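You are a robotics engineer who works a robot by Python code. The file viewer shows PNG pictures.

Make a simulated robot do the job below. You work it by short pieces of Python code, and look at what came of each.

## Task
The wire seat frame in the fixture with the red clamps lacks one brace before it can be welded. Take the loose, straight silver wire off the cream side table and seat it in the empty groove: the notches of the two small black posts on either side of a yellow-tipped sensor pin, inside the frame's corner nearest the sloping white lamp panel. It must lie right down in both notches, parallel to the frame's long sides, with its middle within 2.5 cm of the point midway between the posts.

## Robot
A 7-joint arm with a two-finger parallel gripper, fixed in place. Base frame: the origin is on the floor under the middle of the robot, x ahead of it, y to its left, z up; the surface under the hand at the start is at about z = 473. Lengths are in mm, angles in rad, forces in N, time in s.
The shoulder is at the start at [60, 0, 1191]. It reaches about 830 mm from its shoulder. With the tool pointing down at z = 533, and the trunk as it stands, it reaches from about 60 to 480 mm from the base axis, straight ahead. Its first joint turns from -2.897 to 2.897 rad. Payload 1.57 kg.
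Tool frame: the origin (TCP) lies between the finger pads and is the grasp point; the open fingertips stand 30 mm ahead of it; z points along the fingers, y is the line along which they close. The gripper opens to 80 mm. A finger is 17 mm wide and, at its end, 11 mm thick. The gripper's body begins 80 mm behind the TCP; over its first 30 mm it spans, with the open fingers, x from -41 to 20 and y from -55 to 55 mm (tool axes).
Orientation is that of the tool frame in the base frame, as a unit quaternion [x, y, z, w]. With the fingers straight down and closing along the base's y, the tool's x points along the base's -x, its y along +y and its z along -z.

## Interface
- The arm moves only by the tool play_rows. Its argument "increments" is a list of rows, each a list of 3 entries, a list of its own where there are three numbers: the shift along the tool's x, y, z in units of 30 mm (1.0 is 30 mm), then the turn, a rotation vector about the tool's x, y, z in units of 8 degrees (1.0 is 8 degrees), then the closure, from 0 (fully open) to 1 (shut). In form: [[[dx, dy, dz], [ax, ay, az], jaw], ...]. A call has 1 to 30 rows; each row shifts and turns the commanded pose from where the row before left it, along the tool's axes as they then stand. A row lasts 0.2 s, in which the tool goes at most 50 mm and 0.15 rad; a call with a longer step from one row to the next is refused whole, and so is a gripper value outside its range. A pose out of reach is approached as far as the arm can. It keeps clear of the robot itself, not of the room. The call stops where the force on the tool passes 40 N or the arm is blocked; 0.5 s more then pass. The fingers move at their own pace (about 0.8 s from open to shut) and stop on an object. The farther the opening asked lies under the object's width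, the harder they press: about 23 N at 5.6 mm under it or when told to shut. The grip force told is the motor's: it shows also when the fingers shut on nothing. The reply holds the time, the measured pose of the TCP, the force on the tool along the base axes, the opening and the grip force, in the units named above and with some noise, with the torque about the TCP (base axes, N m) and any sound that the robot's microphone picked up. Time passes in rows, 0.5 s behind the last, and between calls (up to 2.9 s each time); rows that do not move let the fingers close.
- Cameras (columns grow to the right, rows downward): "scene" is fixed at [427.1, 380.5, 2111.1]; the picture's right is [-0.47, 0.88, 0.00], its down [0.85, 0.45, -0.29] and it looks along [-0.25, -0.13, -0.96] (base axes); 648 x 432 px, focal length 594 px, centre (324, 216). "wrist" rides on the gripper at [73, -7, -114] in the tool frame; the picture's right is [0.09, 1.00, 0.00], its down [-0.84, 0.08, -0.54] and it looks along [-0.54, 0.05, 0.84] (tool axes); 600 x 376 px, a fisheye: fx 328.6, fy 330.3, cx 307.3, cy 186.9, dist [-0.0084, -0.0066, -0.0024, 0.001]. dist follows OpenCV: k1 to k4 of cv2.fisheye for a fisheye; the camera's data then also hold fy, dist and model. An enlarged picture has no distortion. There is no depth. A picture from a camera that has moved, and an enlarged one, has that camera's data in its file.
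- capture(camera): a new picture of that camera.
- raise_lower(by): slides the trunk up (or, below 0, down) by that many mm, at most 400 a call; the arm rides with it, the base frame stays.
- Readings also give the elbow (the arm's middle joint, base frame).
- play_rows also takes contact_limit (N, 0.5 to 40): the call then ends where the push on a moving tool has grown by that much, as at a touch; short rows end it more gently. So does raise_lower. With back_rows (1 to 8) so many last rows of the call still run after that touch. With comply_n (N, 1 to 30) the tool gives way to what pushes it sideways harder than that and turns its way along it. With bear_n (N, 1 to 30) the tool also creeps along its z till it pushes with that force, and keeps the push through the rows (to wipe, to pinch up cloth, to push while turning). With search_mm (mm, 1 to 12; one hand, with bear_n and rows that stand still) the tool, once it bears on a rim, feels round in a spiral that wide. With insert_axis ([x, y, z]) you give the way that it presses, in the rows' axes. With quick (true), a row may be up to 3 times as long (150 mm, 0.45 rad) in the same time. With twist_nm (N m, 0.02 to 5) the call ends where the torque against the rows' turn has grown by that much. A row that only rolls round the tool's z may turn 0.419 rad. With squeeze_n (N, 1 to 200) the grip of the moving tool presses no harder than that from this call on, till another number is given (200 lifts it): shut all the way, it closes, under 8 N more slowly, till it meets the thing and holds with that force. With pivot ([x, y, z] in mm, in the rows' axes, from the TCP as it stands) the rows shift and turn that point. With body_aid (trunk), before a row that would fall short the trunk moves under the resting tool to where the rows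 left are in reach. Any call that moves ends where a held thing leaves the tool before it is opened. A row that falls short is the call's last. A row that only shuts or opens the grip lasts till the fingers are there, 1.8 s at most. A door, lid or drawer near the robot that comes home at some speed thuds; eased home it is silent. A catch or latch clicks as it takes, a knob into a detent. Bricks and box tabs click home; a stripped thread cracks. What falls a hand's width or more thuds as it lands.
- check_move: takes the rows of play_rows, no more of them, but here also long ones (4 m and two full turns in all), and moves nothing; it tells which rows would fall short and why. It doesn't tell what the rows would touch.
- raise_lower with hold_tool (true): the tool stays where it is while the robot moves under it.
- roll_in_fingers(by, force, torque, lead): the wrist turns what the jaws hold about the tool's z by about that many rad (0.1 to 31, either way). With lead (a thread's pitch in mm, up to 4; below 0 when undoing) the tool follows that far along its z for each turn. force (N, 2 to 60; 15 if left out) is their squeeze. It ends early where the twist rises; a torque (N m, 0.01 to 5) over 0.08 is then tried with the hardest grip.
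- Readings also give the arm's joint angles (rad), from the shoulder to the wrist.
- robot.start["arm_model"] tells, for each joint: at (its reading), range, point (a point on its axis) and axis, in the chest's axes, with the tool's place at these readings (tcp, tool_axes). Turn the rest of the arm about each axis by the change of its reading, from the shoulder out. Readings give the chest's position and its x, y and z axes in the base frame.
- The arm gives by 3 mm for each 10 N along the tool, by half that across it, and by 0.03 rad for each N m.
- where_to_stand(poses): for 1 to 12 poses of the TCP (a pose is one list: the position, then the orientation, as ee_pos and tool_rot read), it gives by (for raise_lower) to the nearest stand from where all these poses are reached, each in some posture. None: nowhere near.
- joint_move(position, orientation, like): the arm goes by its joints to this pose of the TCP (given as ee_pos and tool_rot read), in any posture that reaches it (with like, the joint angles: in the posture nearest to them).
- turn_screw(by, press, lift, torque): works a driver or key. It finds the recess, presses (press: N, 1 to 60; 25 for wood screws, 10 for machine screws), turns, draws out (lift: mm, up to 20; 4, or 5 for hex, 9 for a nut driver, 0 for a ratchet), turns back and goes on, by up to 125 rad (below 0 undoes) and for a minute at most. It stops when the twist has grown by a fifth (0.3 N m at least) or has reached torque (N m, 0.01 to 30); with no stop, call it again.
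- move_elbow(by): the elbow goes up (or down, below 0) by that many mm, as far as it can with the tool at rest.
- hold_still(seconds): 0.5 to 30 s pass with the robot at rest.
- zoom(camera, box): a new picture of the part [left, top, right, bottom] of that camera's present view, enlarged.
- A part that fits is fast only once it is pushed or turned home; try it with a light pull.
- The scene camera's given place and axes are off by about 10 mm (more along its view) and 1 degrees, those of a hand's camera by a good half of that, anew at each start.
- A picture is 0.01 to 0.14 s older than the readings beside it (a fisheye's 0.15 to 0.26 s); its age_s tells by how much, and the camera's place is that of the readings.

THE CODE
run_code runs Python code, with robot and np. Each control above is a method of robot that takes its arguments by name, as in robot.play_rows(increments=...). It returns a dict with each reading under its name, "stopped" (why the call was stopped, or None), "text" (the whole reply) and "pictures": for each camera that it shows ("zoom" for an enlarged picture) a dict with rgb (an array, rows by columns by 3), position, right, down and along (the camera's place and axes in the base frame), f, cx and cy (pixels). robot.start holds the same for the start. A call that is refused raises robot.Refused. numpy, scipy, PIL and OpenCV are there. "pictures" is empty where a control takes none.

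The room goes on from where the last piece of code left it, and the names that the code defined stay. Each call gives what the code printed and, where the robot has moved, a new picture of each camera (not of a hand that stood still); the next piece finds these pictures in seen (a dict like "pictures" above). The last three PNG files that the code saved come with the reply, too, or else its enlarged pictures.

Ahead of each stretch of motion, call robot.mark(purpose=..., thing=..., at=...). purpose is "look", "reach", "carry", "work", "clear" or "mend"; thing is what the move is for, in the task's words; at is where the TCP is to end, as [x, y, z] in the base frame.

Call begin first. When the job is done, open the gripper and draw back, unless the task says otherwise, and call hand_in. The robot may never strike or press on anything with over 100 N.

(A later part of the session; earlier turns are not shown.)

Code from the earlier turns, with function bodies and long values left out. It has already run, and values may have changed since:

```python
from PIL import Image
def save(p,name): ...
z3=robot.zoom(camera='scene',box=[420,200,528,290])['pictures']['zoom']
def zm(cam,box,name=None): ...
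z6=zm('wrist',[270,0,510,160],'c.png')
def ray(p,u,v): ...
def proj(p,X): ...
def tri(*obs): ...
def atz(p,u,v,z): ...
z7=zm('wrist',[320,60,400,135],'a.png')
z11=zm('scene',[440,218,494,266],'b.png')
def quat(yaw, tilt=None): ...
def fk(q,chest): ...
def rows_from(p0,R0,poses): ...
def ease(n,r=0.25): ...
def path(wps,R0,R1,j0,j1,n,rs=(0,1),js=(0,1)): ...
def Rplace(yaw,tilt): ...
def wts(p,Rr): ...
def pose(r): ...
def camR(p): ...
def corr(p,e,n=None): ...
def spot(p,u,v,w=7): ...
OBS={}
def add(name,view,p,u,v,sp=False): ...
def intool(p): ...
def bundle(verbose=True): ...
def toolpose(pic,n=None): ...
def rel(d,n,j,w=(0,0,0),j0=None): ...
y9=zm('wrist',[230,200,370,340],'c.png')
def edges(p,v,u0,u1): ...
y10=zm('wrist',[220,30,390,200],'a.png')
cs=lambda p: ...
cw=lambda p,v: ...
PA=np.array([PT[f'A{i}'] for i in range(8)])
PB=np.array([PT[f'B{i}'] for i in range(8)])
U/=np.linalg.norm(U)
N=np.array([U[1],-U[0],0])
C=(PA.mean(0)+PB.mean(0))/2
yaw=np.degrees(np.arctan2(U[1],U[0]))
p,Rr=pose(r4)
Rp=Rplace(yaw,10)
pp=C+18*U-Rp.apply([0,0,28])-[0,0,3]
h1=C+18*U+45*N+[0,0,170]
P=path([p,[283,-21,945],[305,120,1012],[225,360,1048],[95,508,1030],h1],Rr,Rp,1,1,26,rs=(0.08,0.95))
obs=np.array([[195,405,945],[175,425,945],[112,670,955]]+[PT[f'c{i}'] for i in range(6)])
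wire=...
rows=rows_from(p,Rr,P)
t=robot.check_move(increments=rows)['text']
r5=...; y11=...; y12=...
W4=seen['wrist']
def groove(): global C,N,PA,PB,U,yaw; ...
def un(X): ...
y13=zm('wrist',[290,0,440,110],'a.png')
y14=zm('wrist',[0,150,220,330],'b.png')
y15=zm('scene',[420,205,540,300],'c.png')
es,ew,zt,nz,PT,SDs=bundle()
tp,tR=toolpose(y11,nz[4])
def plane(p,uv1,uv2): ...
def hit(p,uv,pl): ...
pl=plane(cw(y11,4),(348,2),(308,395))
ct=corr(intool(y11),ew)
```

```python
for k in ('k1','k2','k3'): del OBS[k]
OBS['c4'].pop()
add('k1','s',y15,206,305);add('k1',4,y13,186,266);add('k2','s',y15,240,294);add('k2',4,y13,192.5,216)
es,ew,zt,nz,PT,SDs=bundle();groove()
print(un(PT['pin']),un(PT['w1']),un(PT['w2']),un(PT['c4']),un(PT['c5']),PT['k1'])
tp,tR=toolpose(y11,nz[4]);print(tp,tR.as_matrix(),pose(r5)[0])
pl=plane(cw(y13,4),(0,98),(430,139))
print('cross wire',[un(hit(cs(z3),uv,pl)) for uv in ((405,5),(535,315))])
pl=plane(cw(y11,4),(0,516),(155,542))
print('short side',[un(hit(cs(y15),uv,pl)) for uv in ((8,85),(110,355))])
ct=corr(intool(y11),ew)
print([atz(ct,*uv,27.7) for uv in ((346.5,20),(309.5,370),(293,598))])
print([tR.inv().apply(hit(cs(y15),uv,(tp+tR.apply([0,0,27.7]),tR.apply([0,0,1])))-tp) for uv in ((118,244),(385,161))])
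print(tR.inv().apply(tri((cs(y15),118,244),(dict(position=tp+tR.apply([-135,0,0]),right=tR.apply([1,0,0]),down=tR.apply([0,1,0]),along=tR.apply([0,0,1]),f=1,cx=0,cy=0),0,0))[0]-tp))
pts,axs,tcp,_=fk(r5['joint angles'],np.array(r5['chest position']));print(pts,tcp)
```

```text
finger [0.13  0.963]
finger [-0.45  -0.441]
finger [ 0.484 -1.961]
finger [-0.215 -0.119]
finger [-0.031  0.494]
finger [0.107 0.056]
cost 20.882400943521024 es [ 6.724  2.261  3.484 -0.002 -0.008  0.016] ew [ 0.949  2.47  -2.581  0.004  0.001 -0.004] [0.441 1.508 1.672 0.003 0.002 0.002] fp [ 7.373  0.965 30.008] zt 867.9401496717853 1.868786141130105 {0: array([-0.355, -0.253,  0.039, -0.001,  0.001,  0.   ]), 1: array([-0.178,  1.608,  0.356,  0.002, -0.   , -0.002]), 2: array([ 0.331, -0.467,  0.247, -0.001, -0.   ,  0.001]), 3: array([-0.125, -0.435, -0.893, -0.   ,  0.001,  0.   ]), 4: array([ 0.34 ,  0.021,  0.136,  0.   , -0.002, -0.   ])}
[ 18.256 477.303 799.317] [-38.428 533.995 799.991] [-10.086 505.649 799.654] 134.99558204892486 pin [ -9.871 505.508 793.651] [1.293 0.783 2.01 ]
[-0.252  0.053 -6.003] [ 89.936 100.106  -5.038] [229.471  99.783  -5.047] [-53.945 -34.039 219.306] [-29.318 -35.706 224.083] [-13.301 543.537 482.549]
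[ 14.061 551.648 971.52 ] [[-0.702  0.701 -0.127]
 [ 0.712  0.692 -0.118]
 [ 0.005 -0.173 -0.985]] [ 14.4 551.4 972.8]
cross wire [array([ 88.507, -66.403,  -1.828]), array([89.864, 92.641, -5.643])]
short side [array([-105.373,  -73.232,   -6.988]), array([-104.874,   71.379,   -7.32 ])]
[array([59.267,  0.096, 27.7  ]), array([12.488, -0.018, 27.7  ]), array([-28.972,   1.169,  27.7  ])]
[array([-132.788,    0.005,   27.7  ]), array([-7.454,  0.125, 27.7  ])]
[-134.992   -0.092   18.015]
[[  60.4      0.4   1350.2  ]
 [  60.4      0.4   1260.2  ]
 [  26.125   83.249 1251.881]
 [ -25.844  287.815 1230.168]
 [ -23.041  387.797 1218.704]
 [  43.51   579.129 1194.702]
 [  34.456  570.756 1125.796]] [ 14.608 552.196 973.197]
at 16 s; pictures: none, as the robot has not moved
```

```python
WC=np.array([-17.5,0,27.7])
Rp=Rplace(yaw,10)
def tcp_for(h): return C+[0,0,h]-Rp.apply(WC)
h2=tcp_for(17)
P=path([tp,h2+14*N+[0,0,60],h2],tR,Rp,1,1,9);rows=rows_from(tp,tR,P)
t=robot.check_move(increments=rows)['text'];print(t,h2)
if 'every row' in t:
    robot.mark(purpose='carry',thing='loose silver wire',at=[float(x) for x in tcp_for(-2)])
    r6=robot.play_rows(increments=rows);print(r6['text'])
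    y16=zm('wrist',[220,30,390,200],'a.png')
    y17=zm('scene',[420,205,540,300],'b.png')
    y18=zm('wrist',[330,0,600,270],'c.png')
    print(toolpose(y16)[0])
```

```text
every row is in reach [-19.058 521.425 843.933]
t: 18.4
ee_pos: [-21.1, 523.2, 843.9]
tool_rot: [0.381, 0.921, -0.08, -0.031]
contact_force: [0.8, 0.3, -1.4]
ft_torque: [0.01, 0.03, -0.02]
opening: 5.3
gripper_force: 23.3
joint angles: [-2.018, 1.258, 1.714, 0.663, -1.401, -1.391, 2.08]
elbow: [-34.6, 267.5, 1162.5]
joints allow a turn about the tool's z of: [0.873, -5.061]
trunk travel left (down, up): [-635.0, 355.0]
chest position: [1.1, -0.0, 1260.9]
chest axes: [[1.0, 0.0, 0.0], [0.0, 1.0, 0.0], [0.0, 0.0, 1.0]]
[-18.989 521.999 841.73 ]
at 18 s; pictures: scene, wrist, a.png, b.png, c.png
```

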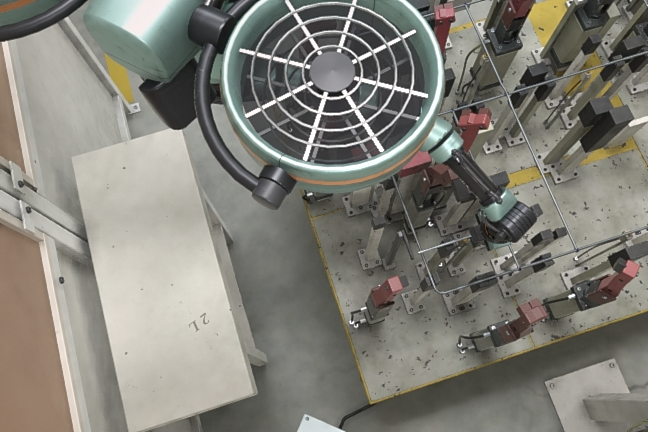

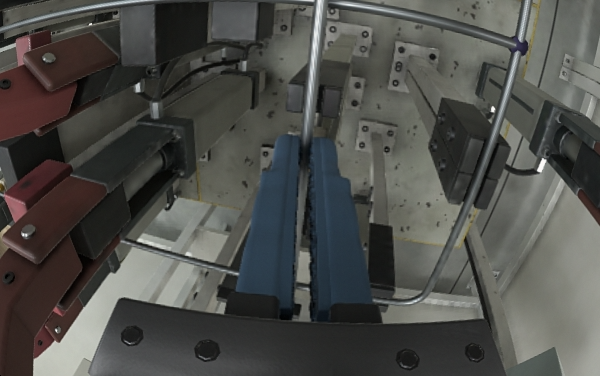

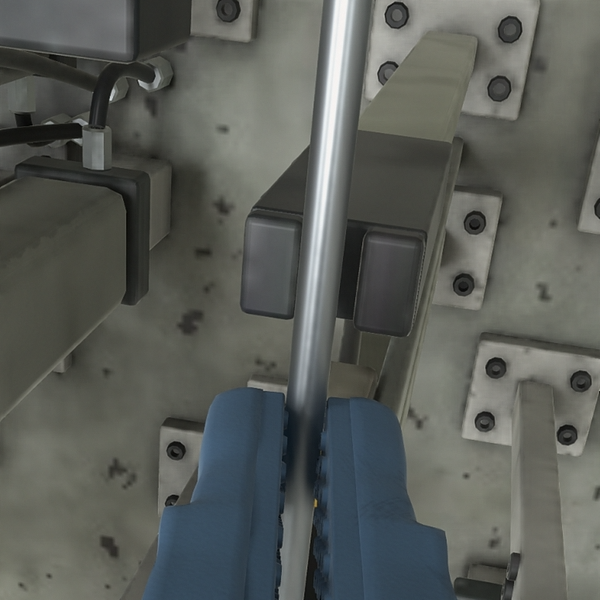

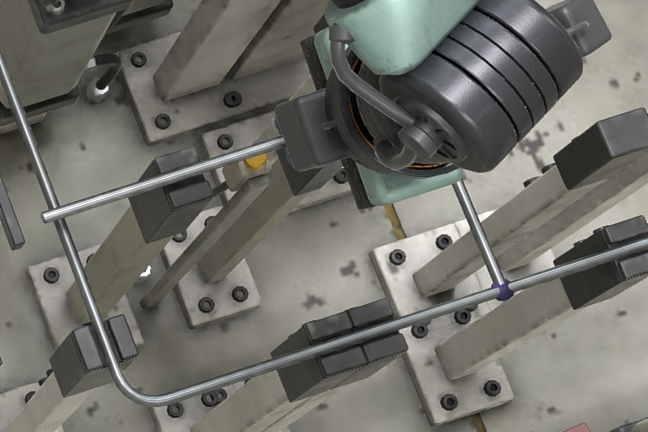

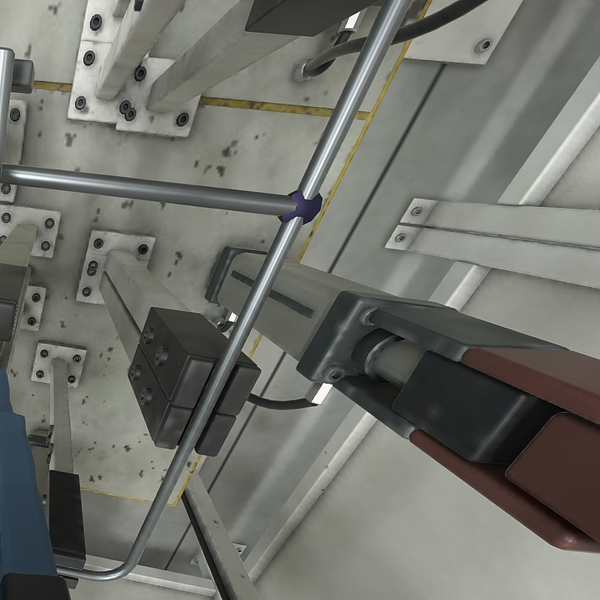

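```python
for i,uv in {0:(240,311),1:(246,215),3:(293,320),4:(354,328),5:(364,229),6:(425,237),7:(412,337)}.items(): add(f'B{i}',5,y16,*uv)
add('k1',5,y16,501,88);add('k2',5,y16,510,30);add('w1',5,y18,300,207)
add('k4',4,y11,402,205);add('k4',5,y16,463.5,285);add('k5',4,y11,409,153);add('k5',5,y16,475,222.5)
add('k6',4,y11,430,275);add('k6',5,y16,496,368);add('k7',4,y11,491,331);add('k7',5,y16,567.5,435.5)
es,ew,zt,nz,PT,SDs=bundle();groove()
tp,tR=toolpose(y16,nz[5]);print(tp,tR.as_matrix())
print(un(PB))
for x in (100,22.5,-17.5,-57.5,-135): print(x,un(tp+tR.apply([x,0,27.7])))
pl=(tp+tR.apply([0,0,27.7]),tR.apply([0,0,1]))
print('scene',[un(hit(cs(y17),uv,pl)) for uv in ((43,217),(180,175),(275,146))])
print('wrist',[un(hit(cw(y16,5),uv,pl)) for uv in ((346,20),(309,370))])
pts,axs,tcp,_=fk(r6['joint angles'],np.array(r6['chest position']))
seg=pts[4]+np.linspace(0,1,50)[:,None]*(pts[5]-pts[4])
print([np.linalg.norm(seg-PT[f'c{i}'],axis=1).min().round() for i in range(6)])
```

```text
finger [0.13  1.043]
finger [-0.436 -0.52 ]
finger [ 0.5   -2.048]
finger [-0.238 -0.036]
finger [-0.019  0.544]
finger [0.113 0.008]
cost 29.999230936166988 es [ 5.08   3.153  3.828 -0.001 -0.007  0.017] ew [ 0.887  2.534 -2.567  0.005  0.002 -0.003] [0.427 1.444 1.603 0.003 0.002 0.002] fp [ 7.453  0.962 30.019] zt 867.8665945257986 1.8239480932371546 {0: array([-0.269, -0.275,  0.091, -0.002,  0.   ,  0.   ]), 1: array([-0.146,  1.578,  0.313,  0.002, -0.   , -0.002]), 2: array([ 0.31 , -0.467,  0.255, -0.001, -0.   ,  0.001]), 3: array([-0.158, -0.43 , -0.88 , -0.   ,  0.001,  0.   ]), 4: array([ 0.002,  0.67 ,  0.029, -0.003, -0.004, -0.   ]), 5: array([ 0.267, -0.605,  0.082,  0.004,  0.002,  0.   ])}
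[ 18.336 477.269 799.254] [-38.325 534.075 799.75 ] [ -9.995 505.672 799.502] 134.9264461057955 pin [ -9.788 505.495 793.59 ] [1.086 0.766 1.85 ]
[-18.911 521.896 841.469] [[-0.708  0.697 -0.116]
 [ 0.706  0.698 -0.121]
 [-0.003 -0.168 -0.986]]
[[ 32.619 -13.569   0.67 ]
 [ 47.592 -13.619   0.283]
 [ 47.405  -5.371  -0.596]
 [ 32.282  -5.138  -0.144]
 [ 32.786   5.175   1.378]
 [ 47.967   4.91    0.965]
 [ 47.61   13.77   -1.003]
 [ 32.672  13.842   0.435]]
100 [117.693   0.256  14.371]
22.5 [40.193  0.442 14.595]
-17.5 [ 0.194  0.539 14.71 ]
-57.5 [-39.806   0.635  14.826]
-135 [-117.305    0.821   15.049]
scene [array([-116.954,    0.195,   15.155]), array([-45.561,   0.787,  14.819]), array([ 4.28 ,  1.258, 14.574])]
wrist [array([77.034,  0.411, 14.479]), array([30.268,  0.38 , 14.638])]
[np.float64(82.0), np.float64(83.0), np.float64(76.0), np.float64(78.0), np.float64(81.0), np.float64(69.0)]
at 18 s; pictures: none, as the robot has not moved
```

```python
d=tR.inv().apply(-0.5*N+[0,0,-12]);d2=tR.inv().apply([0,0,-1.2])
rows=[[list(map(float,d*k/30)),[0,0,0],1.0] for k in (0.25,0.33,0.25,0.17)]+[[list(map(float,d2/30)),[0,0,0],1.0]]*7
robot.mark(purpose='carry',thing='loose silver wire',at=[float(x) for x in tcp_for(-2)])
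r7=robot.play_rows(increments=rows,contact_limit=4);print(r7['text'])
y19=zm('wrist',[220,30,390,200],'a.png')
y20=zm('scene',[420,205,540,300],'b.png')
y21=zm('wrist',[330,0,600,270],'c.png')
tp7,tR7=toolpose(y19,nz[5]);print(tp7)
for x in (100,22.5,-17.5,-57.5,-135): print(x,un(tp7+tR7.apply([x,0,27.7])))
```

```text
t: 20.0
ee_pos: [-20.0, 520.9, 833.9]
tool_rot: [0.381, 0.921, -0.08, -0.031]
contact_force: [-0.6, 0.5, 0.2]
ft_torque: [0.01, 0.03, -0.04]
opening: 5.3
gripper_force: 22.7
joint angles: [-2.004, 1.239, 1.712, 0.635, -1.393, -1.374, 2.091]
elbow: [-29.8, 271.7, 1160.3]
joints allow a turn about the tool's z of: [0.873, -5.061]
trunk travel left (down, up): [-636.0, 354.0]
chest position: [1.2, -0.1, 1260.8]
chest axes: [[1.0, 0.0, -0.0001], [0.0, 1.0, 0.0001], [0.0001, -0.0001, 1.0]]
stopped in row 6: the force on the tool changed by as much as was asked; the commanded pose now lies on the row's line, as far along as the tool got
[-19.406 520.663 832.26 ]
100 [117.213  -1.079   5.34 ]
22.5 [39.713 -0.832  5.43 ]
-17.5 [-0.287 -0.705  5.477]
-57.5 [-40.286  -0.578   5.523]
-135 [-117.786   -0.331    5.614]
at 20 s; pictures: scene, wrist, a.png, b.png, c.png
```

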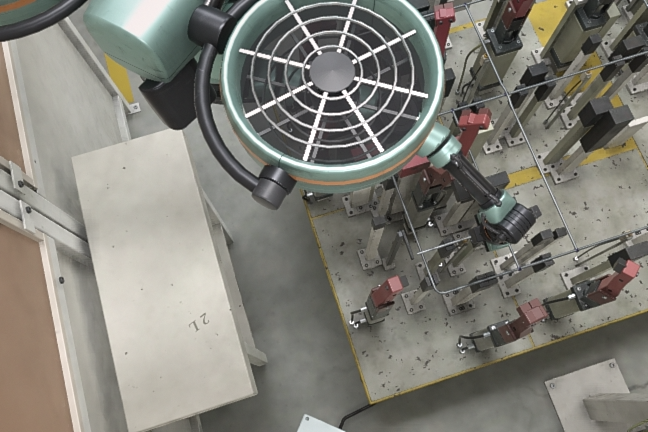

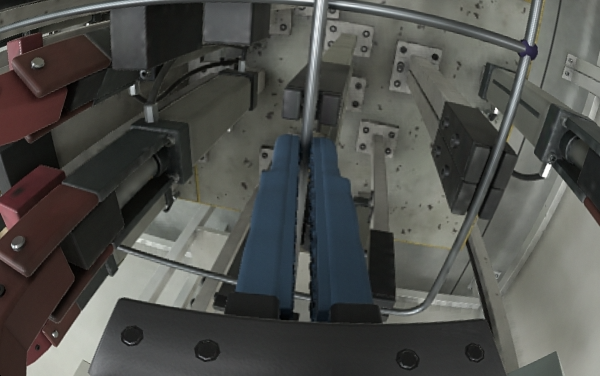

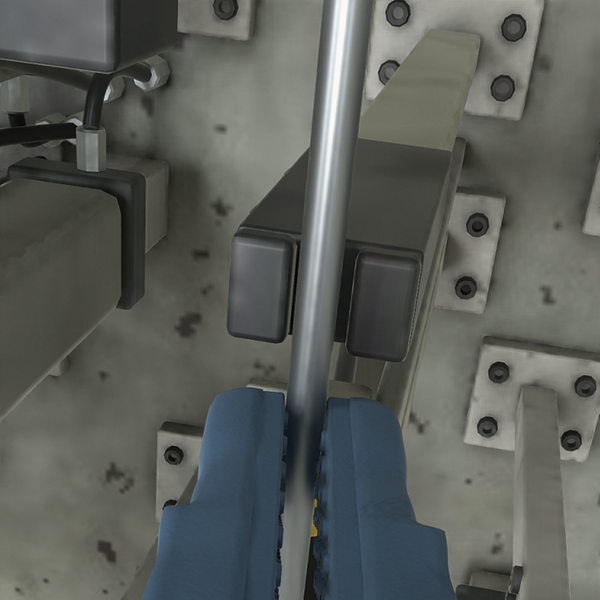

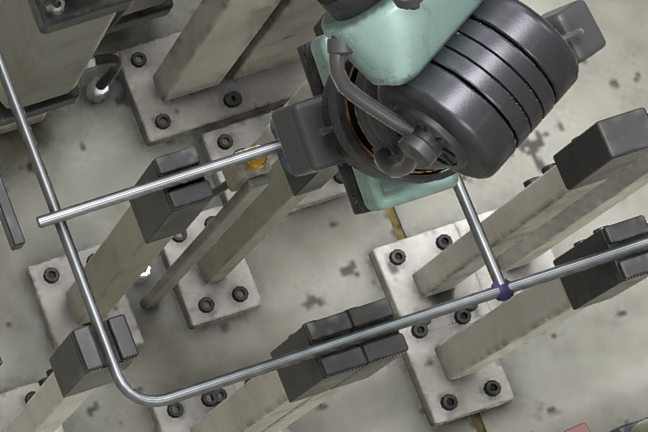

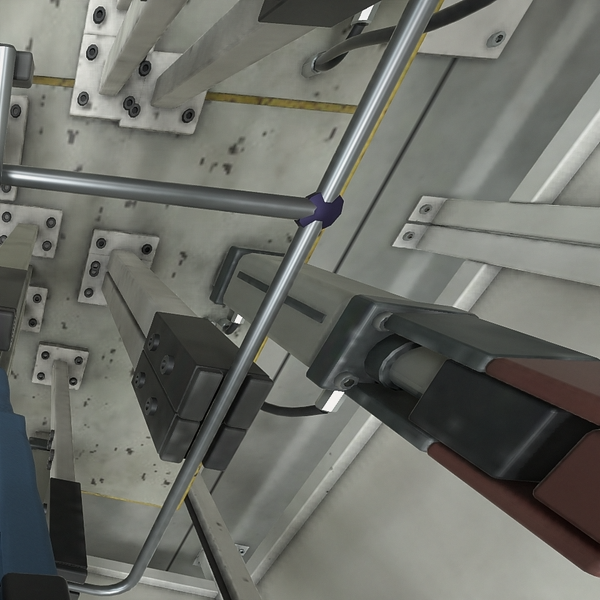

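```python
for i,uv in {0:(226,334),1:(232,234),2:(293,241),3:(283,343),4:(346,353),5:(357,250),6:(421,259),7:(405,362)}.items(): add(f'B{i}',6,y19,*uv)
add('k1',6,y19,503,87.5);add('k2',6,y19,513,27);add('w1',6,y21,319.5,210)
add('k4',6,y19,465.5,288);add('k5',6,y19,477.5,225);add('k6',6,y19,499,372.5);add('k7',6,y19,571,440.5)
es,ew,zt,nz,PT,SDs=bundle();groove()
tp,tR=toolpose(y19,nz[6]);print(tp)
for x in (100,22.5,-17.5,-57.5,-135): print(x,un(tp+tR.apply([x,0,27.7])))
print('w1',un(PT['w1']))
y22=zm('wrist',[270,0,370,60],'a.png')
y23=zm('wrist',[275,70,350,145],'b.png')
y24=zm('scene',[410,222,482,270],'c.png')
```

```text
finger [0.134 0.991]
finger [-0.444 -0.465]
finger [ 0.465 -1.991]
finger [-0.202 -0.089]
finger [-0.036  0.511]
finger [0.125 0.043]
cost 34.077062365083634 es [ 5.88   3.529  3.684 -0.    -0.007  0.016] ew [ 0.916  2.459 -2.676  0.005  0.001 -0.004] [0.417 1.423 1.577 0.002 0.002 0.002] fp [ 7.514  0.97  30.011] zt 867.9880340431127 1.811563514222586 {0: array([-0.233, -0.349,  0.062, -0.002,  0.   ,  0.   ]), 1: array([-0.175,  1.614,  0.354,  0.002, -0.   , -0.002]), 2: array([ 0.302, -0.452,  0.283, -0.001, -0.   ,  0.001]), 3: array([-0.161, -0.417, -0.853, -0.   ,  0.001,  0.   ]), 4: array([ 0.062,  0.271,  0.241, -0.003, -0.002, -0.   ]), 5: array([ 0.292, -1.094,  0.51 ,  0.005,  0.003,  0.   ]), 6: array([-0.08 ,  0.773, -0.746, -0.   , -0.002, -0.   ])}
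[ 18.065 477.097 799.776] [-38.556 533.793 800.503] [-10.246 505.445 800.139] 134.96249950353618 pin [-10.051 505.284 794.156] [0.994 0.753 1.807]
[-19.415 521.461 831.872]
100 [117.61   -0.086   3.743]
22.5 [40.112  0.07   4.281]
-17.5 [0.113 0.151 4.56 ]
-57.5 [-39.886   0.231   4.838]
-135 [-117.384    0.388    5.376]
w1 [90.041 99.973 -5.519]
at 20 s; pictures: a.png, b.png, c.png
```

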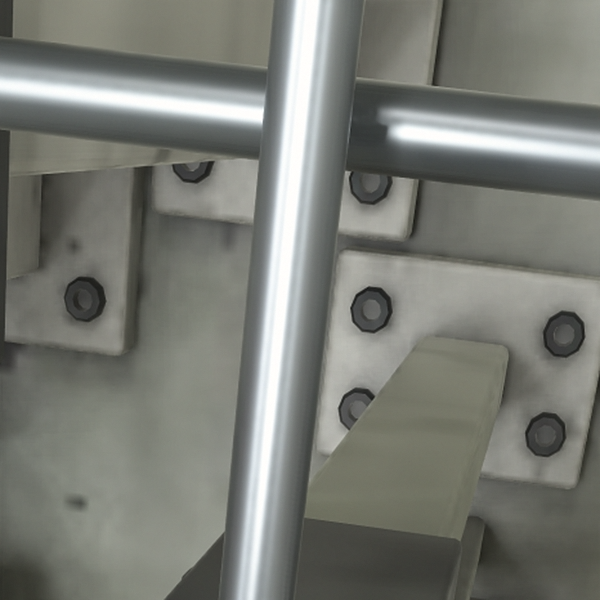

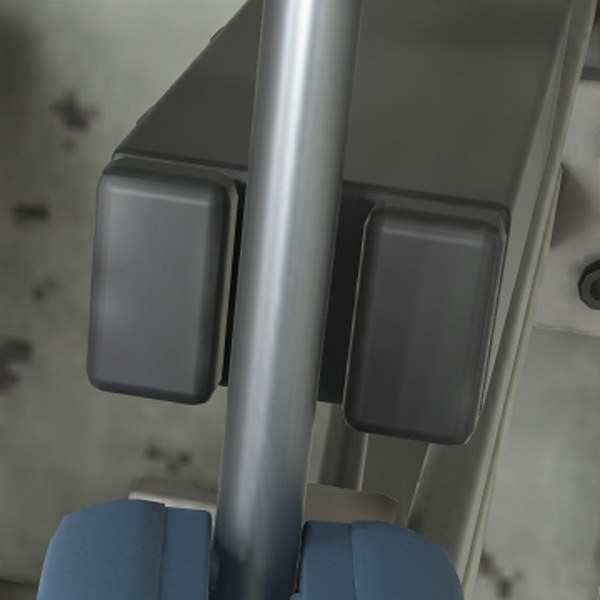

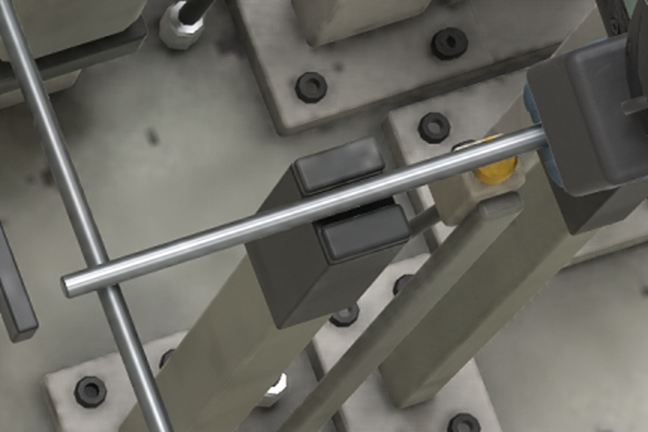

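```python
c22=cw(y22,6);c23=cw(y23,6)
def angw(p,l1,l2):
    n1=plane(p,*l1)[1];n2=plane(p,*l2)[1];return np.arccos(abs(n1@n2))
def wid(p,l1,pt):
    n1=plane(p,*l1)[1];return abs(ray(p,*pt)[1]@n1)
wc_=wid(c22,((0,37),(600,103)),(258,158));wh=wid(c22,((274,0),(222,600)),(353,120))
print('ang widths',wc_,wh,'range if 6mm',6/wc_,6/wh,'if 5',5/wc_)
print('cam',un(c22['position']))
print('held range',np.linalg.norm(hit(c22,(308,118),(tp+tR.apply([0,0,27.7]),tR.apply([0,0,1])))-c22['position']))
plc=plane(c22,(0,84),(600,150))
print('cross via scene',[un(hit(cs(z3),uv,plc)) for uv in ((405,5),(470,160),(535,315))])
print('cross via w0',[un(hit(cw(z6,0),uv,plc)) for uv in ((146,90),(248,255),(340,405))])
for uv,uu in (((345,181),48),((510,206),48),((330,402),32),((400,439),32),((150,400),32)):
    print(uv,un(hit(c23,uv,(C+uu*U,U))))
print('floor via scene',un(hit(cs(z11),(430,155),(C+32*U,U))),un(hit(cs(z11),(123,250),(C-51*U,U))))
Image.fromarray(z7['rgb'][60:330,300:520]).resize((660,810),Image.BICUBIC).save('a.png')
Image.fromarray(z11['rgb'][60:320,30:530]).resize((1000,520),Image.BICUBIC).save('b.png')
y25=zm('wrist',[400,20,560,230],'c.png')
```

```text
ang widths 0.03797164135608435 0.043484774893755 range if 6mm 158.01265854520653 137.97932758441578 if 5 131.67721545433878
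cam [ 91.116  18.969 148.181]
held range 145.50492793014052
cross via scene [array([ 89.594, -67.131,  -4.832]), array([90.018, 13.86 , -6.014]), array([90.428, 92.402, -7.161])]
cross via w0 [array([  89.074, -166.538,   -3.43 ]), array([ 89.682, -50.519,  -4.904]), array([ 90.375,  86.43 , -10.195])]
(345, 181) [48.     2.541 -3.254]
(510, 206) [48.    13.819 -3.098]
(330, 402) [32.     3.223 -4.07 ]
(400, 439) [32.     8.907  0.783]
(150, 400) [32.    -8.942  0.869]
floor via scene [32.     0.669 -3.263] [-51.      0.452  -1.314]
at 20 s; pictures: a.png, b.png, c.png
```

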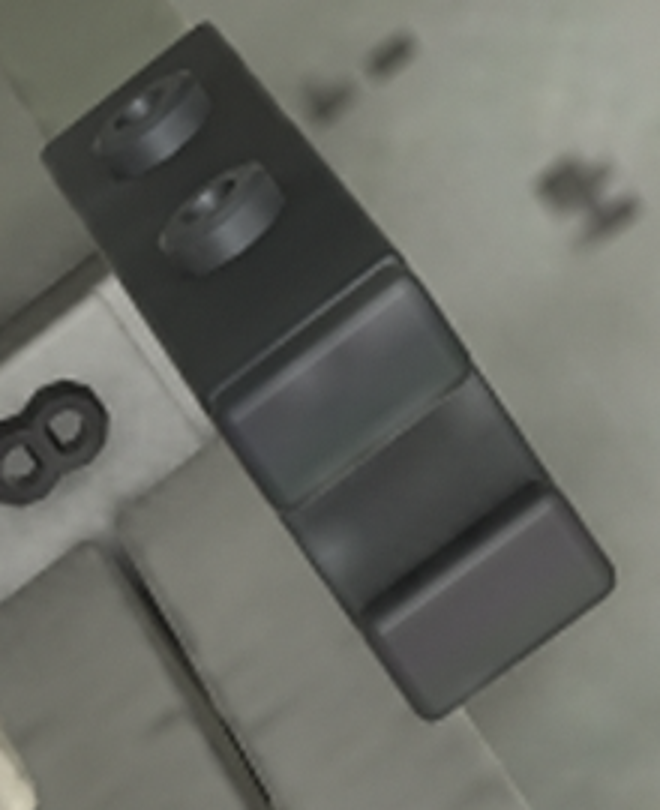

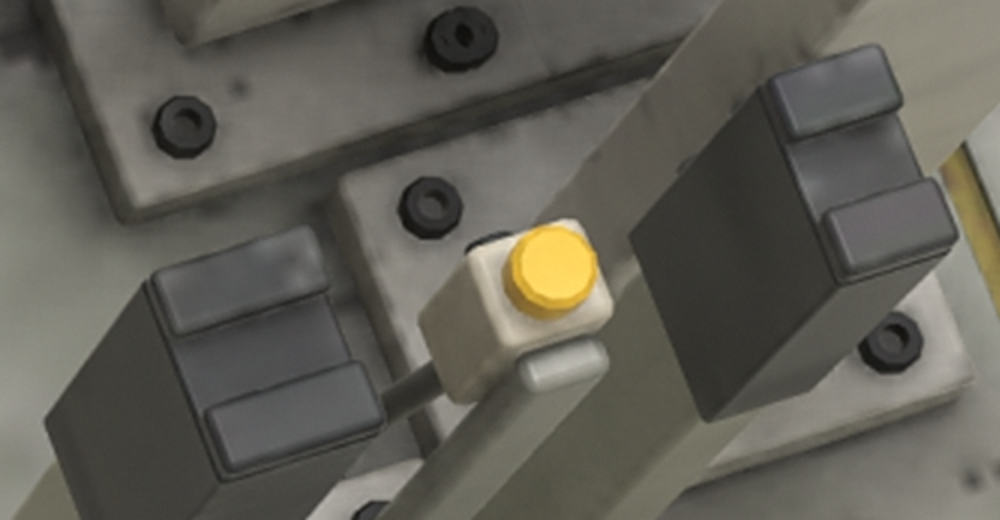

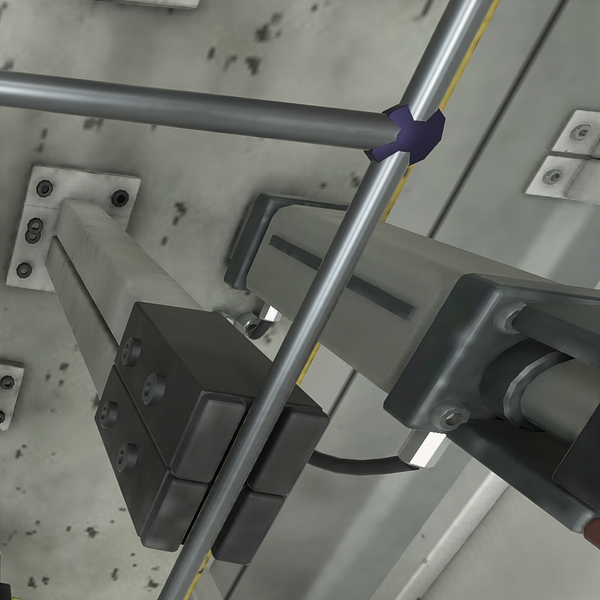

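```python
dn=tR.inv().apply([0,0,-1.])
rows=[[list(map(float,dn*k/30)),[0,0,0],1.0] for k in (1.0,1.0,0.5)]+[[[0,0,0],[0,0,0],1.0]]*4
robot.mark(purpose='work',thing='loose silver wire',at=[float(x) for x in tcp_for(-0.3)])
try:
    r8=robot.play_rows(increments=rows,bear_n=3,insert_axis=[float(x) for x in dn])
except robot.Refused as e:
    print('refused',e);r8=robot.play_rows(increments=rows,bear_n=3)
print(r8['text'])
y26=zm('wrist',[220,30,390,200],'a.png')
y27=zm('scene',[410,222,482,270],'b.png')
y28=zm('wrist',[330,0,600,270],'c.png')
tp8,tR8=toolpose(y26,nz[6]);print(tp8)
for x in (100,22.5,-17.5,-57.5,-135): print(x,un(tp8+tR8.apply([x,0,27.7])))
```

```text
t: 21.6
ee_pos: [-18.7, 521.1, 832.9]
tool_rot: [0.381, 0.921, -0.08, -0.031]
contact_force: [-0.1, -1.4, 2.8]
mean force: [0.32, -0.76, 3.32]
ft_torque: [0.03, 0.05, 0.03]
opening: 5.3
gripper_force: 23.6
joint angles: [-2.004, 1.239, 1.71, 0.635, -1.391, -1.375, 2.091]
elbow: [-30.5, 269.5, 1159.0]
joints allow a turn about the tool's z of: [0.873, -5.061]
trunk travel left (down, up): [-636.0, 354.0]
chest position: [1.1, -0.3, 1260.9]
chest axes: [[1.0, 0.0, 0.0], [0.0, 1.0, 0.0003], [0.0, -0.0003, 1.0]]
[-18.176 521.723 830.977]
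100 [116.962   1.167   2.965]
22.5 [39.463  1.186  3.411]
-17.5 [-0.536  1.196  3.641]
-57.5 [-40.535   1.205   3.871]
-135 [-118.034    1.224    4.317]
at 22 s; pictures: scene, wrist, a.png, b.png, c.png
```

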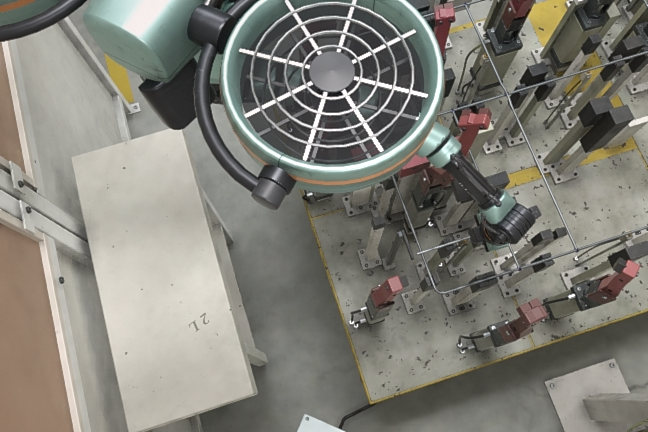

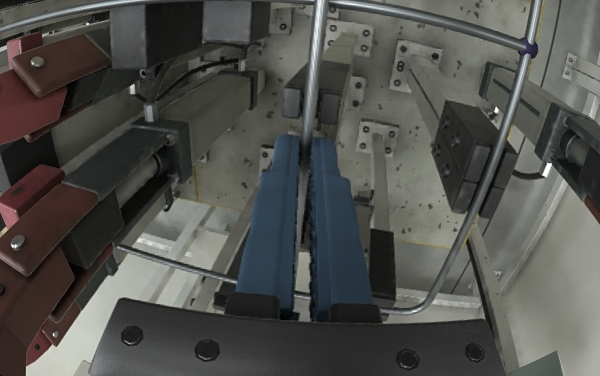

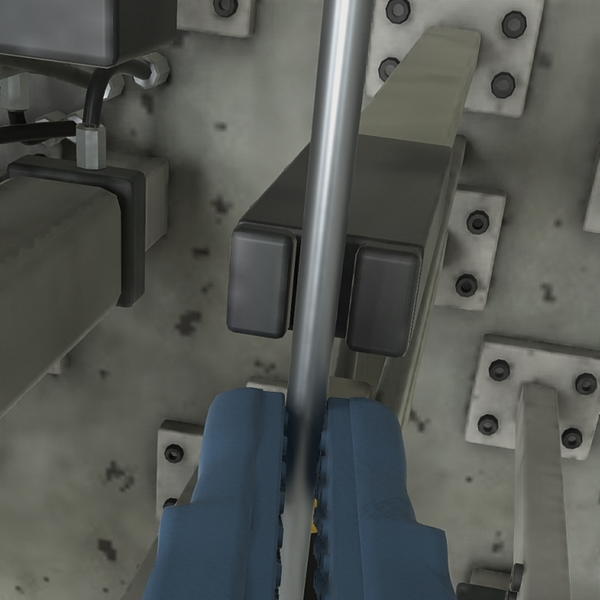

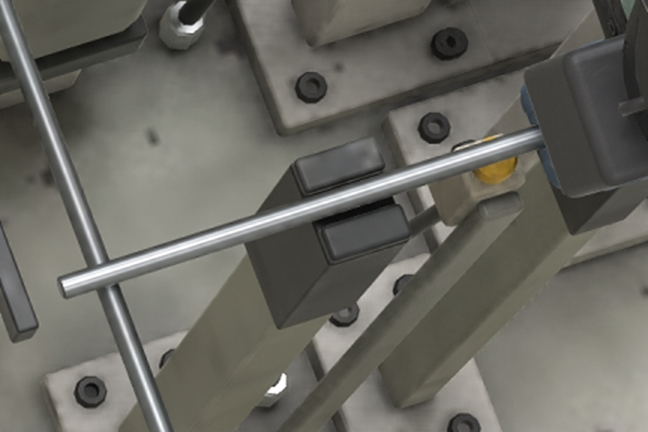

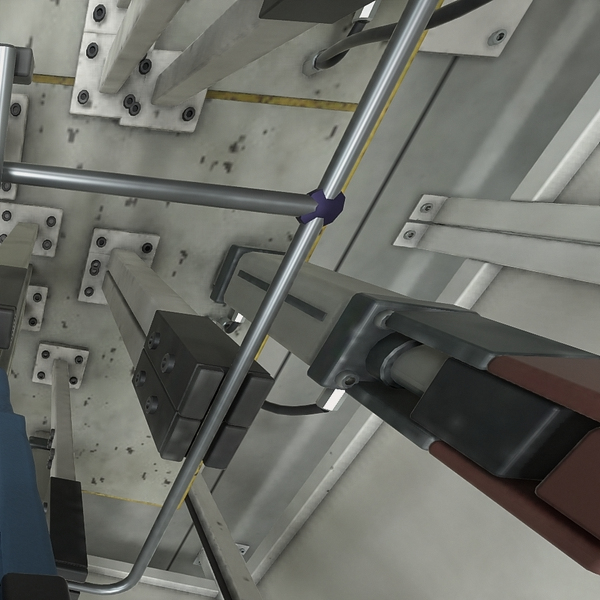

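```python
y29=zm('wrist',[265,265,335,335],'a.png')
y30=zm('wrist',[170,200,430,376],'b.png')
y31=zm('wrist',[200,0,440,40],'c.png')
for y in (y29,y30,y31): print(y['f'],y['cx'],y['cy'],y['rgb'].shape)
```

```text
2238.2 354.3 -513.2 (600, 600, 3)
626.1 319.0 68.6 (600, 600, 3)
686.6 264.2 698.9 (600, 600, 3)
at 22 s; pictures: a.png, b.png, c.png
```

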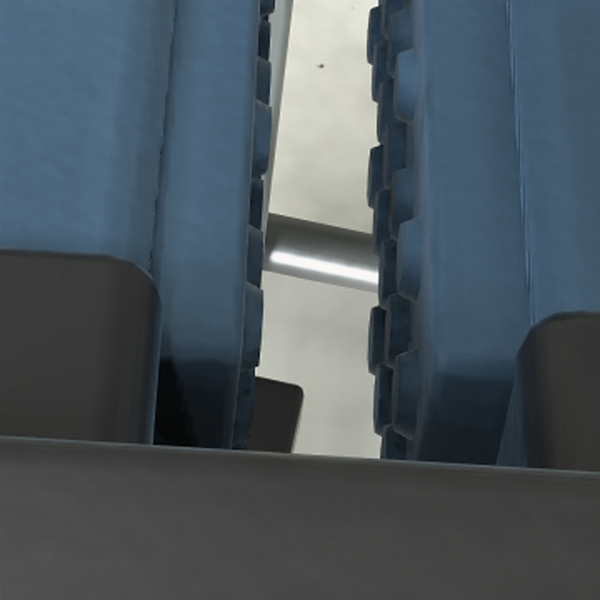

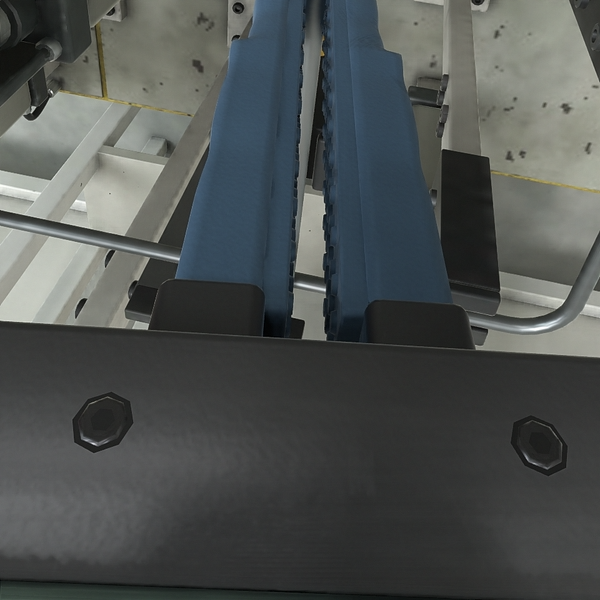

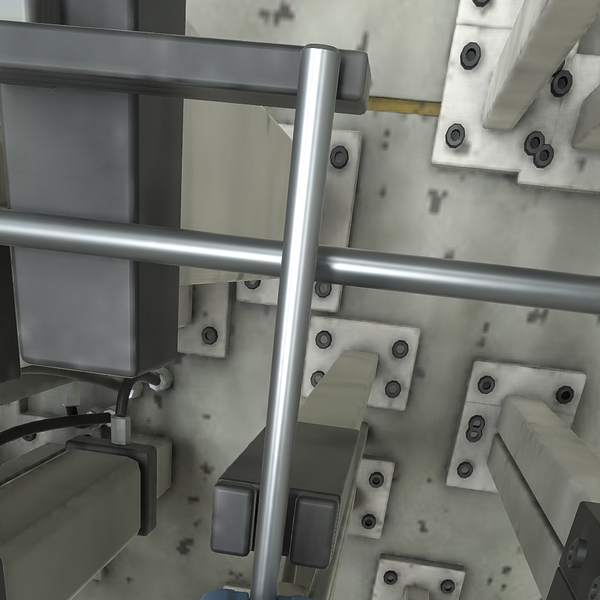

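```python
for i,uv in {0:(226,329),1:(232,229),2:(293,236),3:(283,338),4:(346,348),5:(357,245),6:(421,254),7:(405,357)}.items(): add(f'B{i}',7,y26,*uv)
add('k1',7,y26,503,85);add('k2',7,y26,513,24.5);add('w1',7,y28,320.5,207)
add('k4',7,y26,465.5,285.5);add('k5',7,y26,477.5,222.5);add('k6',7,y26,499.5,370);add('k7',7,y26,571,438)
es,ew,zt,nz,PT,SDs=bundle(False);groove()
tp,tR=toolpose(y26,nz[7])
for x in (100,22.5,-57.5,-135): print(x,un(tp+tR.apply([x,0,27.7])))
c30=cw(y30,7);c31=cw(y31,7);c29=cw(y29,7)
pls=plane(c30,(0,217),(490,322))
print('short via scene',[un(hit(cs(y27),uv,pls)) for uv in ((11,5),(85,225),(160,425))])
print('bar',un(tri((c31,367,52),(cs(z3),525,125))[0]),un(tri((c31,365,82),(cs(z3),510,130))[0]))
print('ends (assumed z)',atz(corr(intool(y31),ew),320,48,27.7),atz(corr(intool(y9),ew),250.5,470.5,27.7))
c9=dict(cw(y29,7));c9.update(f=y9['f'],cx=y9['cx'],cy=y9['cy'])
X,e=tri((c9,250.5,470.5),(cs(y27),61,287));print('far end',un(X),e)
Image.fromarray(z3['rgb'][0:160,420:580]).resize((800,800),Image.BICUBIC).save('a.png')
Image.fromarray(y31['rgb'][10:150,260:400]).resize((700,700),Image.BICUBIC).save('b.png')
Image.fromarray(z6['rgb'][160:320,230:390]).resize((800,800),Image.BICUBIC).save('c.png')
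```

```text
[ 18.2   477.118 799.748] [-38.408 533.802 800.511] [-10.104 505.46  800.13 ] 134.96190887539268 pin [ -9.913 505.304 794.124] [0.945 0.743 1.779]
100 [116.922   0.128   3.691]
22.5 [39.423  0.189  4.196]
-57.5 [-40.575   0.252   4.716]
-135 [-118.073    0.312    5.221]
short via scene [array([-103.258,  -74.83 ,   -5.287]), array([-105.054,  -15.163,   -6.277]), array([-105.09 ,   38.669,   -5.919])]
bar [118.369   7.34    2.081] [117.197   5.585 -13.985]
ends (assumed z) [101.204   0.07   27.7  ] [-134.453   -1.146   27.7  ]
far end [-118.599   -0.515    4.606] [0.4, 0.4]
at 22 s; pictures: a.png, b.png, c.png
```

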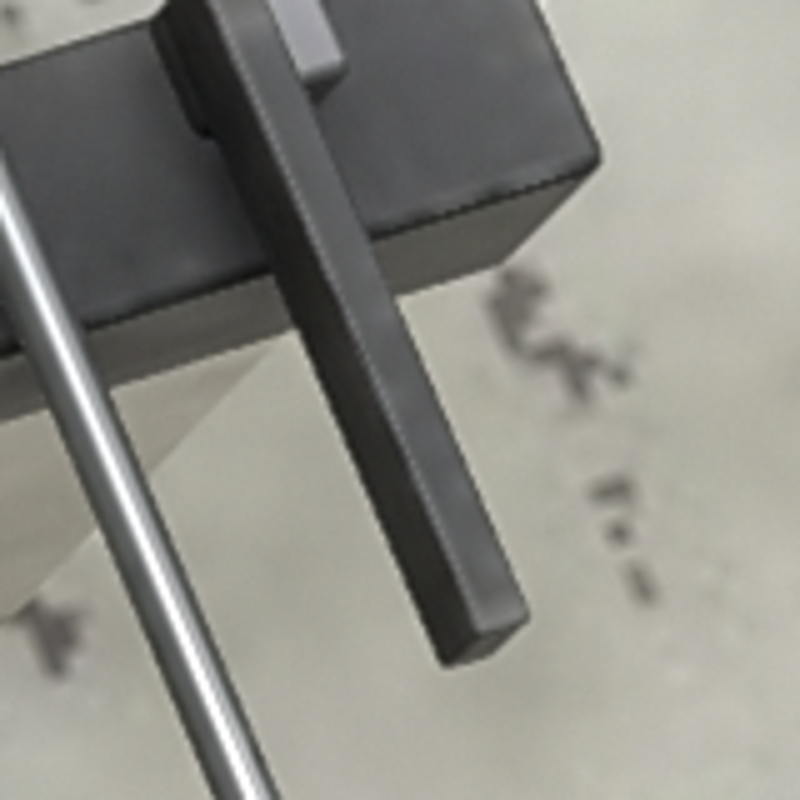

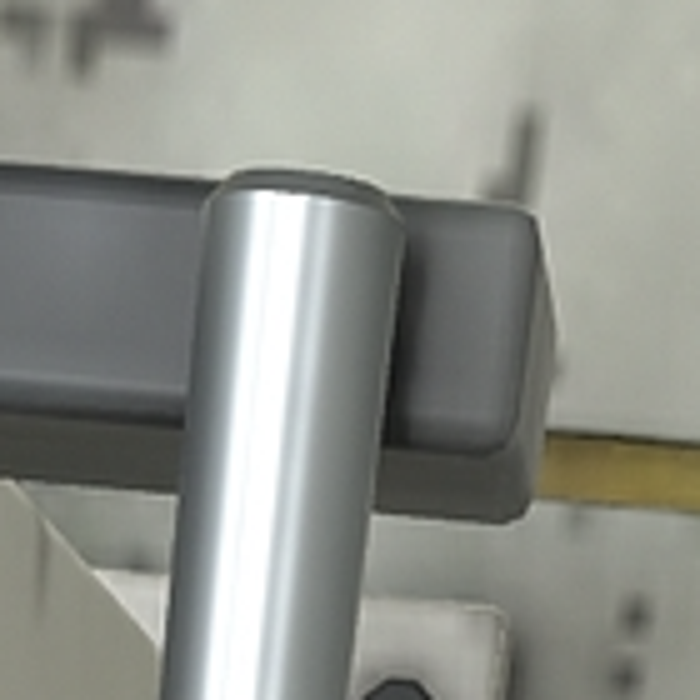

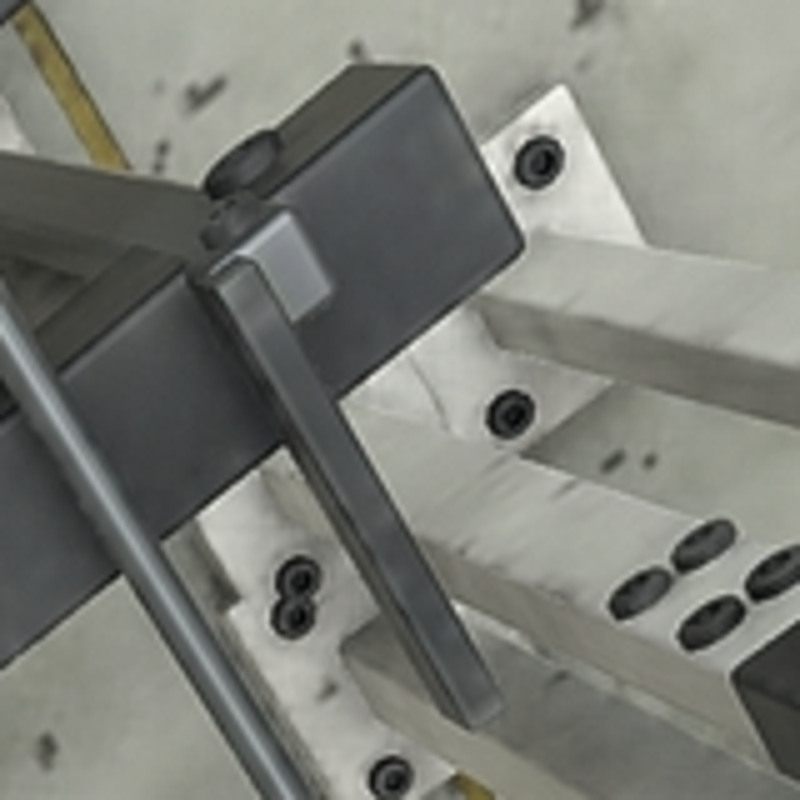

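```python
for nm,(s_,w_,h_) in dict(m=((514,126.4),(323.6,305.2),(363,100.4)),p=((525.6,122.6),(330.6,301.2),(367.6,51.4))).items():
    X,e=tri((cs(z3),*s_),(cw(z6,0),*w_),(c31,*h_));print(nm,un(X),e,un(tri((cs(z3),*s_),(cw(z6,0),*w_))[0]))
print('bottom',un(tri((cs(z3),509,133.5),(c31,366,114.5))[0]))
print('root',un(tri((cs(z3),489,13),(cw(z6,0),296.6,217))[0]))
print('block',un(tri((cs(z3),540,32),(cw(z6,0),335,209.5))[0]))
print(un(PA),un(PB))
for r in (r5,r6,r7,r8): print(r['contact_force'],r['ft_torque'])
y32=zm('wrist',[260,0,380,10],'a.png')
y33=zm('wrist',[275,70,350,145],'b.png')
y34=zm('wrist',[270,130,340,200],'c.png')
```

```text
m [112.265   7.344   4.644] [0.7, 0.2, 0.7] [112.083   6.903   5.394]
p [117.315   7.403   6.575] [0.4, 0.3, 0.6] [116.961   7.068   7.278]
bottom [111.606   8.073  -3.198]
root [125.495 -50.402  -2.196]
block [148.979 -35.916 -11.609]
[[-50.621 -13.617   0.031]
 [-29.355 -13.694  -0.31 ]
 [-29.91   -5.128  -1.693]
 [-50.841  -5.009   0.439]
 [-50.147   4.976  -0.609]
 [-29.191   5.119  -0.033]
 [-29.726  13.824  -0.392]
 [-50.646  13.53   -0.484]] [[ 32.561 -13.578   0.91 ]
 [ 47.514 -13.624   0.491]
 [ 47.349  -5.088  -0.906]
 [ 32.201  -5.039  -0.003]
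 [ 32.753   5.044   1.562]
 [ 47.948   4.764   1.055]
 [ 47.531  13.725  -0.833]
 [ 32.579  13.795   0.773]]
[-0.2, -0.6, -1.0] [0.02, -0.01, 0.03]
[0.8, 0.3, -1.4] [0.01, 0.03, -0.02]
[-0.6, 0.5, 0.2] [0.01, 0.03, -0.04]
[-0.1, -1.4, 2.8] [0.03, 0.05, 0.03]
at 22 s; pictures: a.png, b.png, c.png
```

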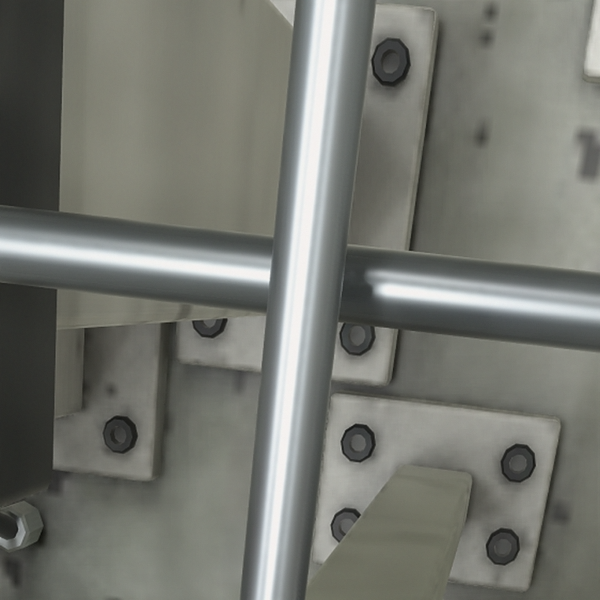

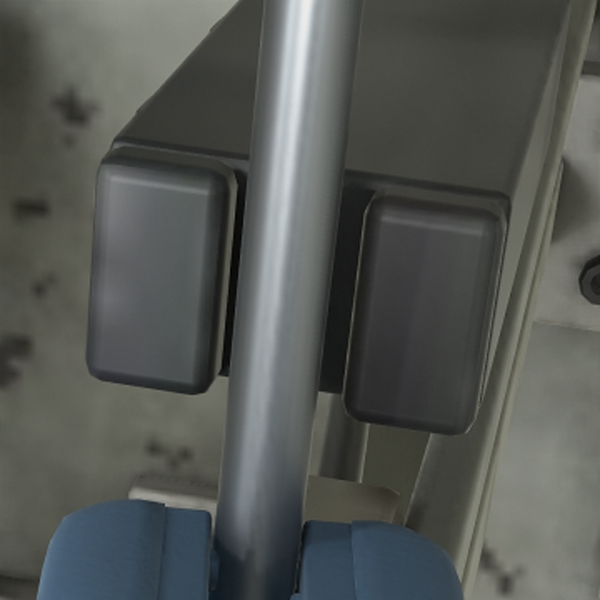

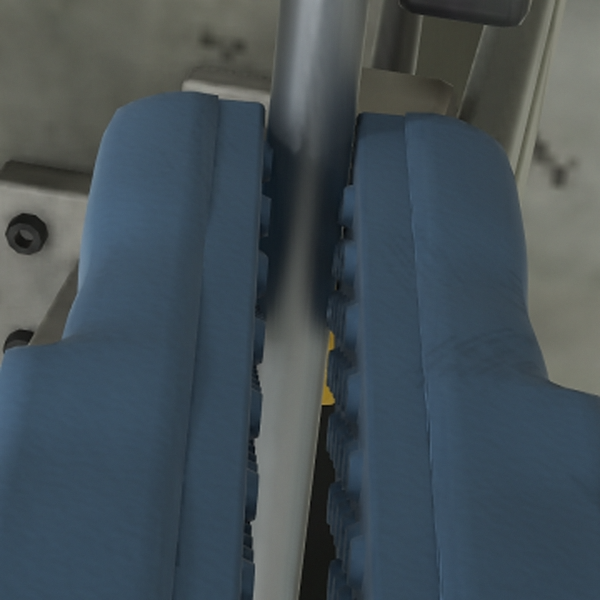

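```python
y35=zm('scene',[385,220,448,272],'a.png')
def crop(p,box,k,name):
    im=Image.fromarray(p['rgb']).crop(box);im.resize((im.width*k,im.height*k),Image.BICUBIC).save(name)
crop(W4,(165,165,285,265),7,'b.png')
A_=np.concatenate([y18['rgb'][30:110,0:50],y21['rgb'][30:110,0:50],y28['rgb'][30:110,0:50]],1)
Image.fromarray(A_).resize((1050,560),Image.BICUBIC).save('c.png')
```

```text
at 22 s; pictures: a.png, b.png, c.png
```

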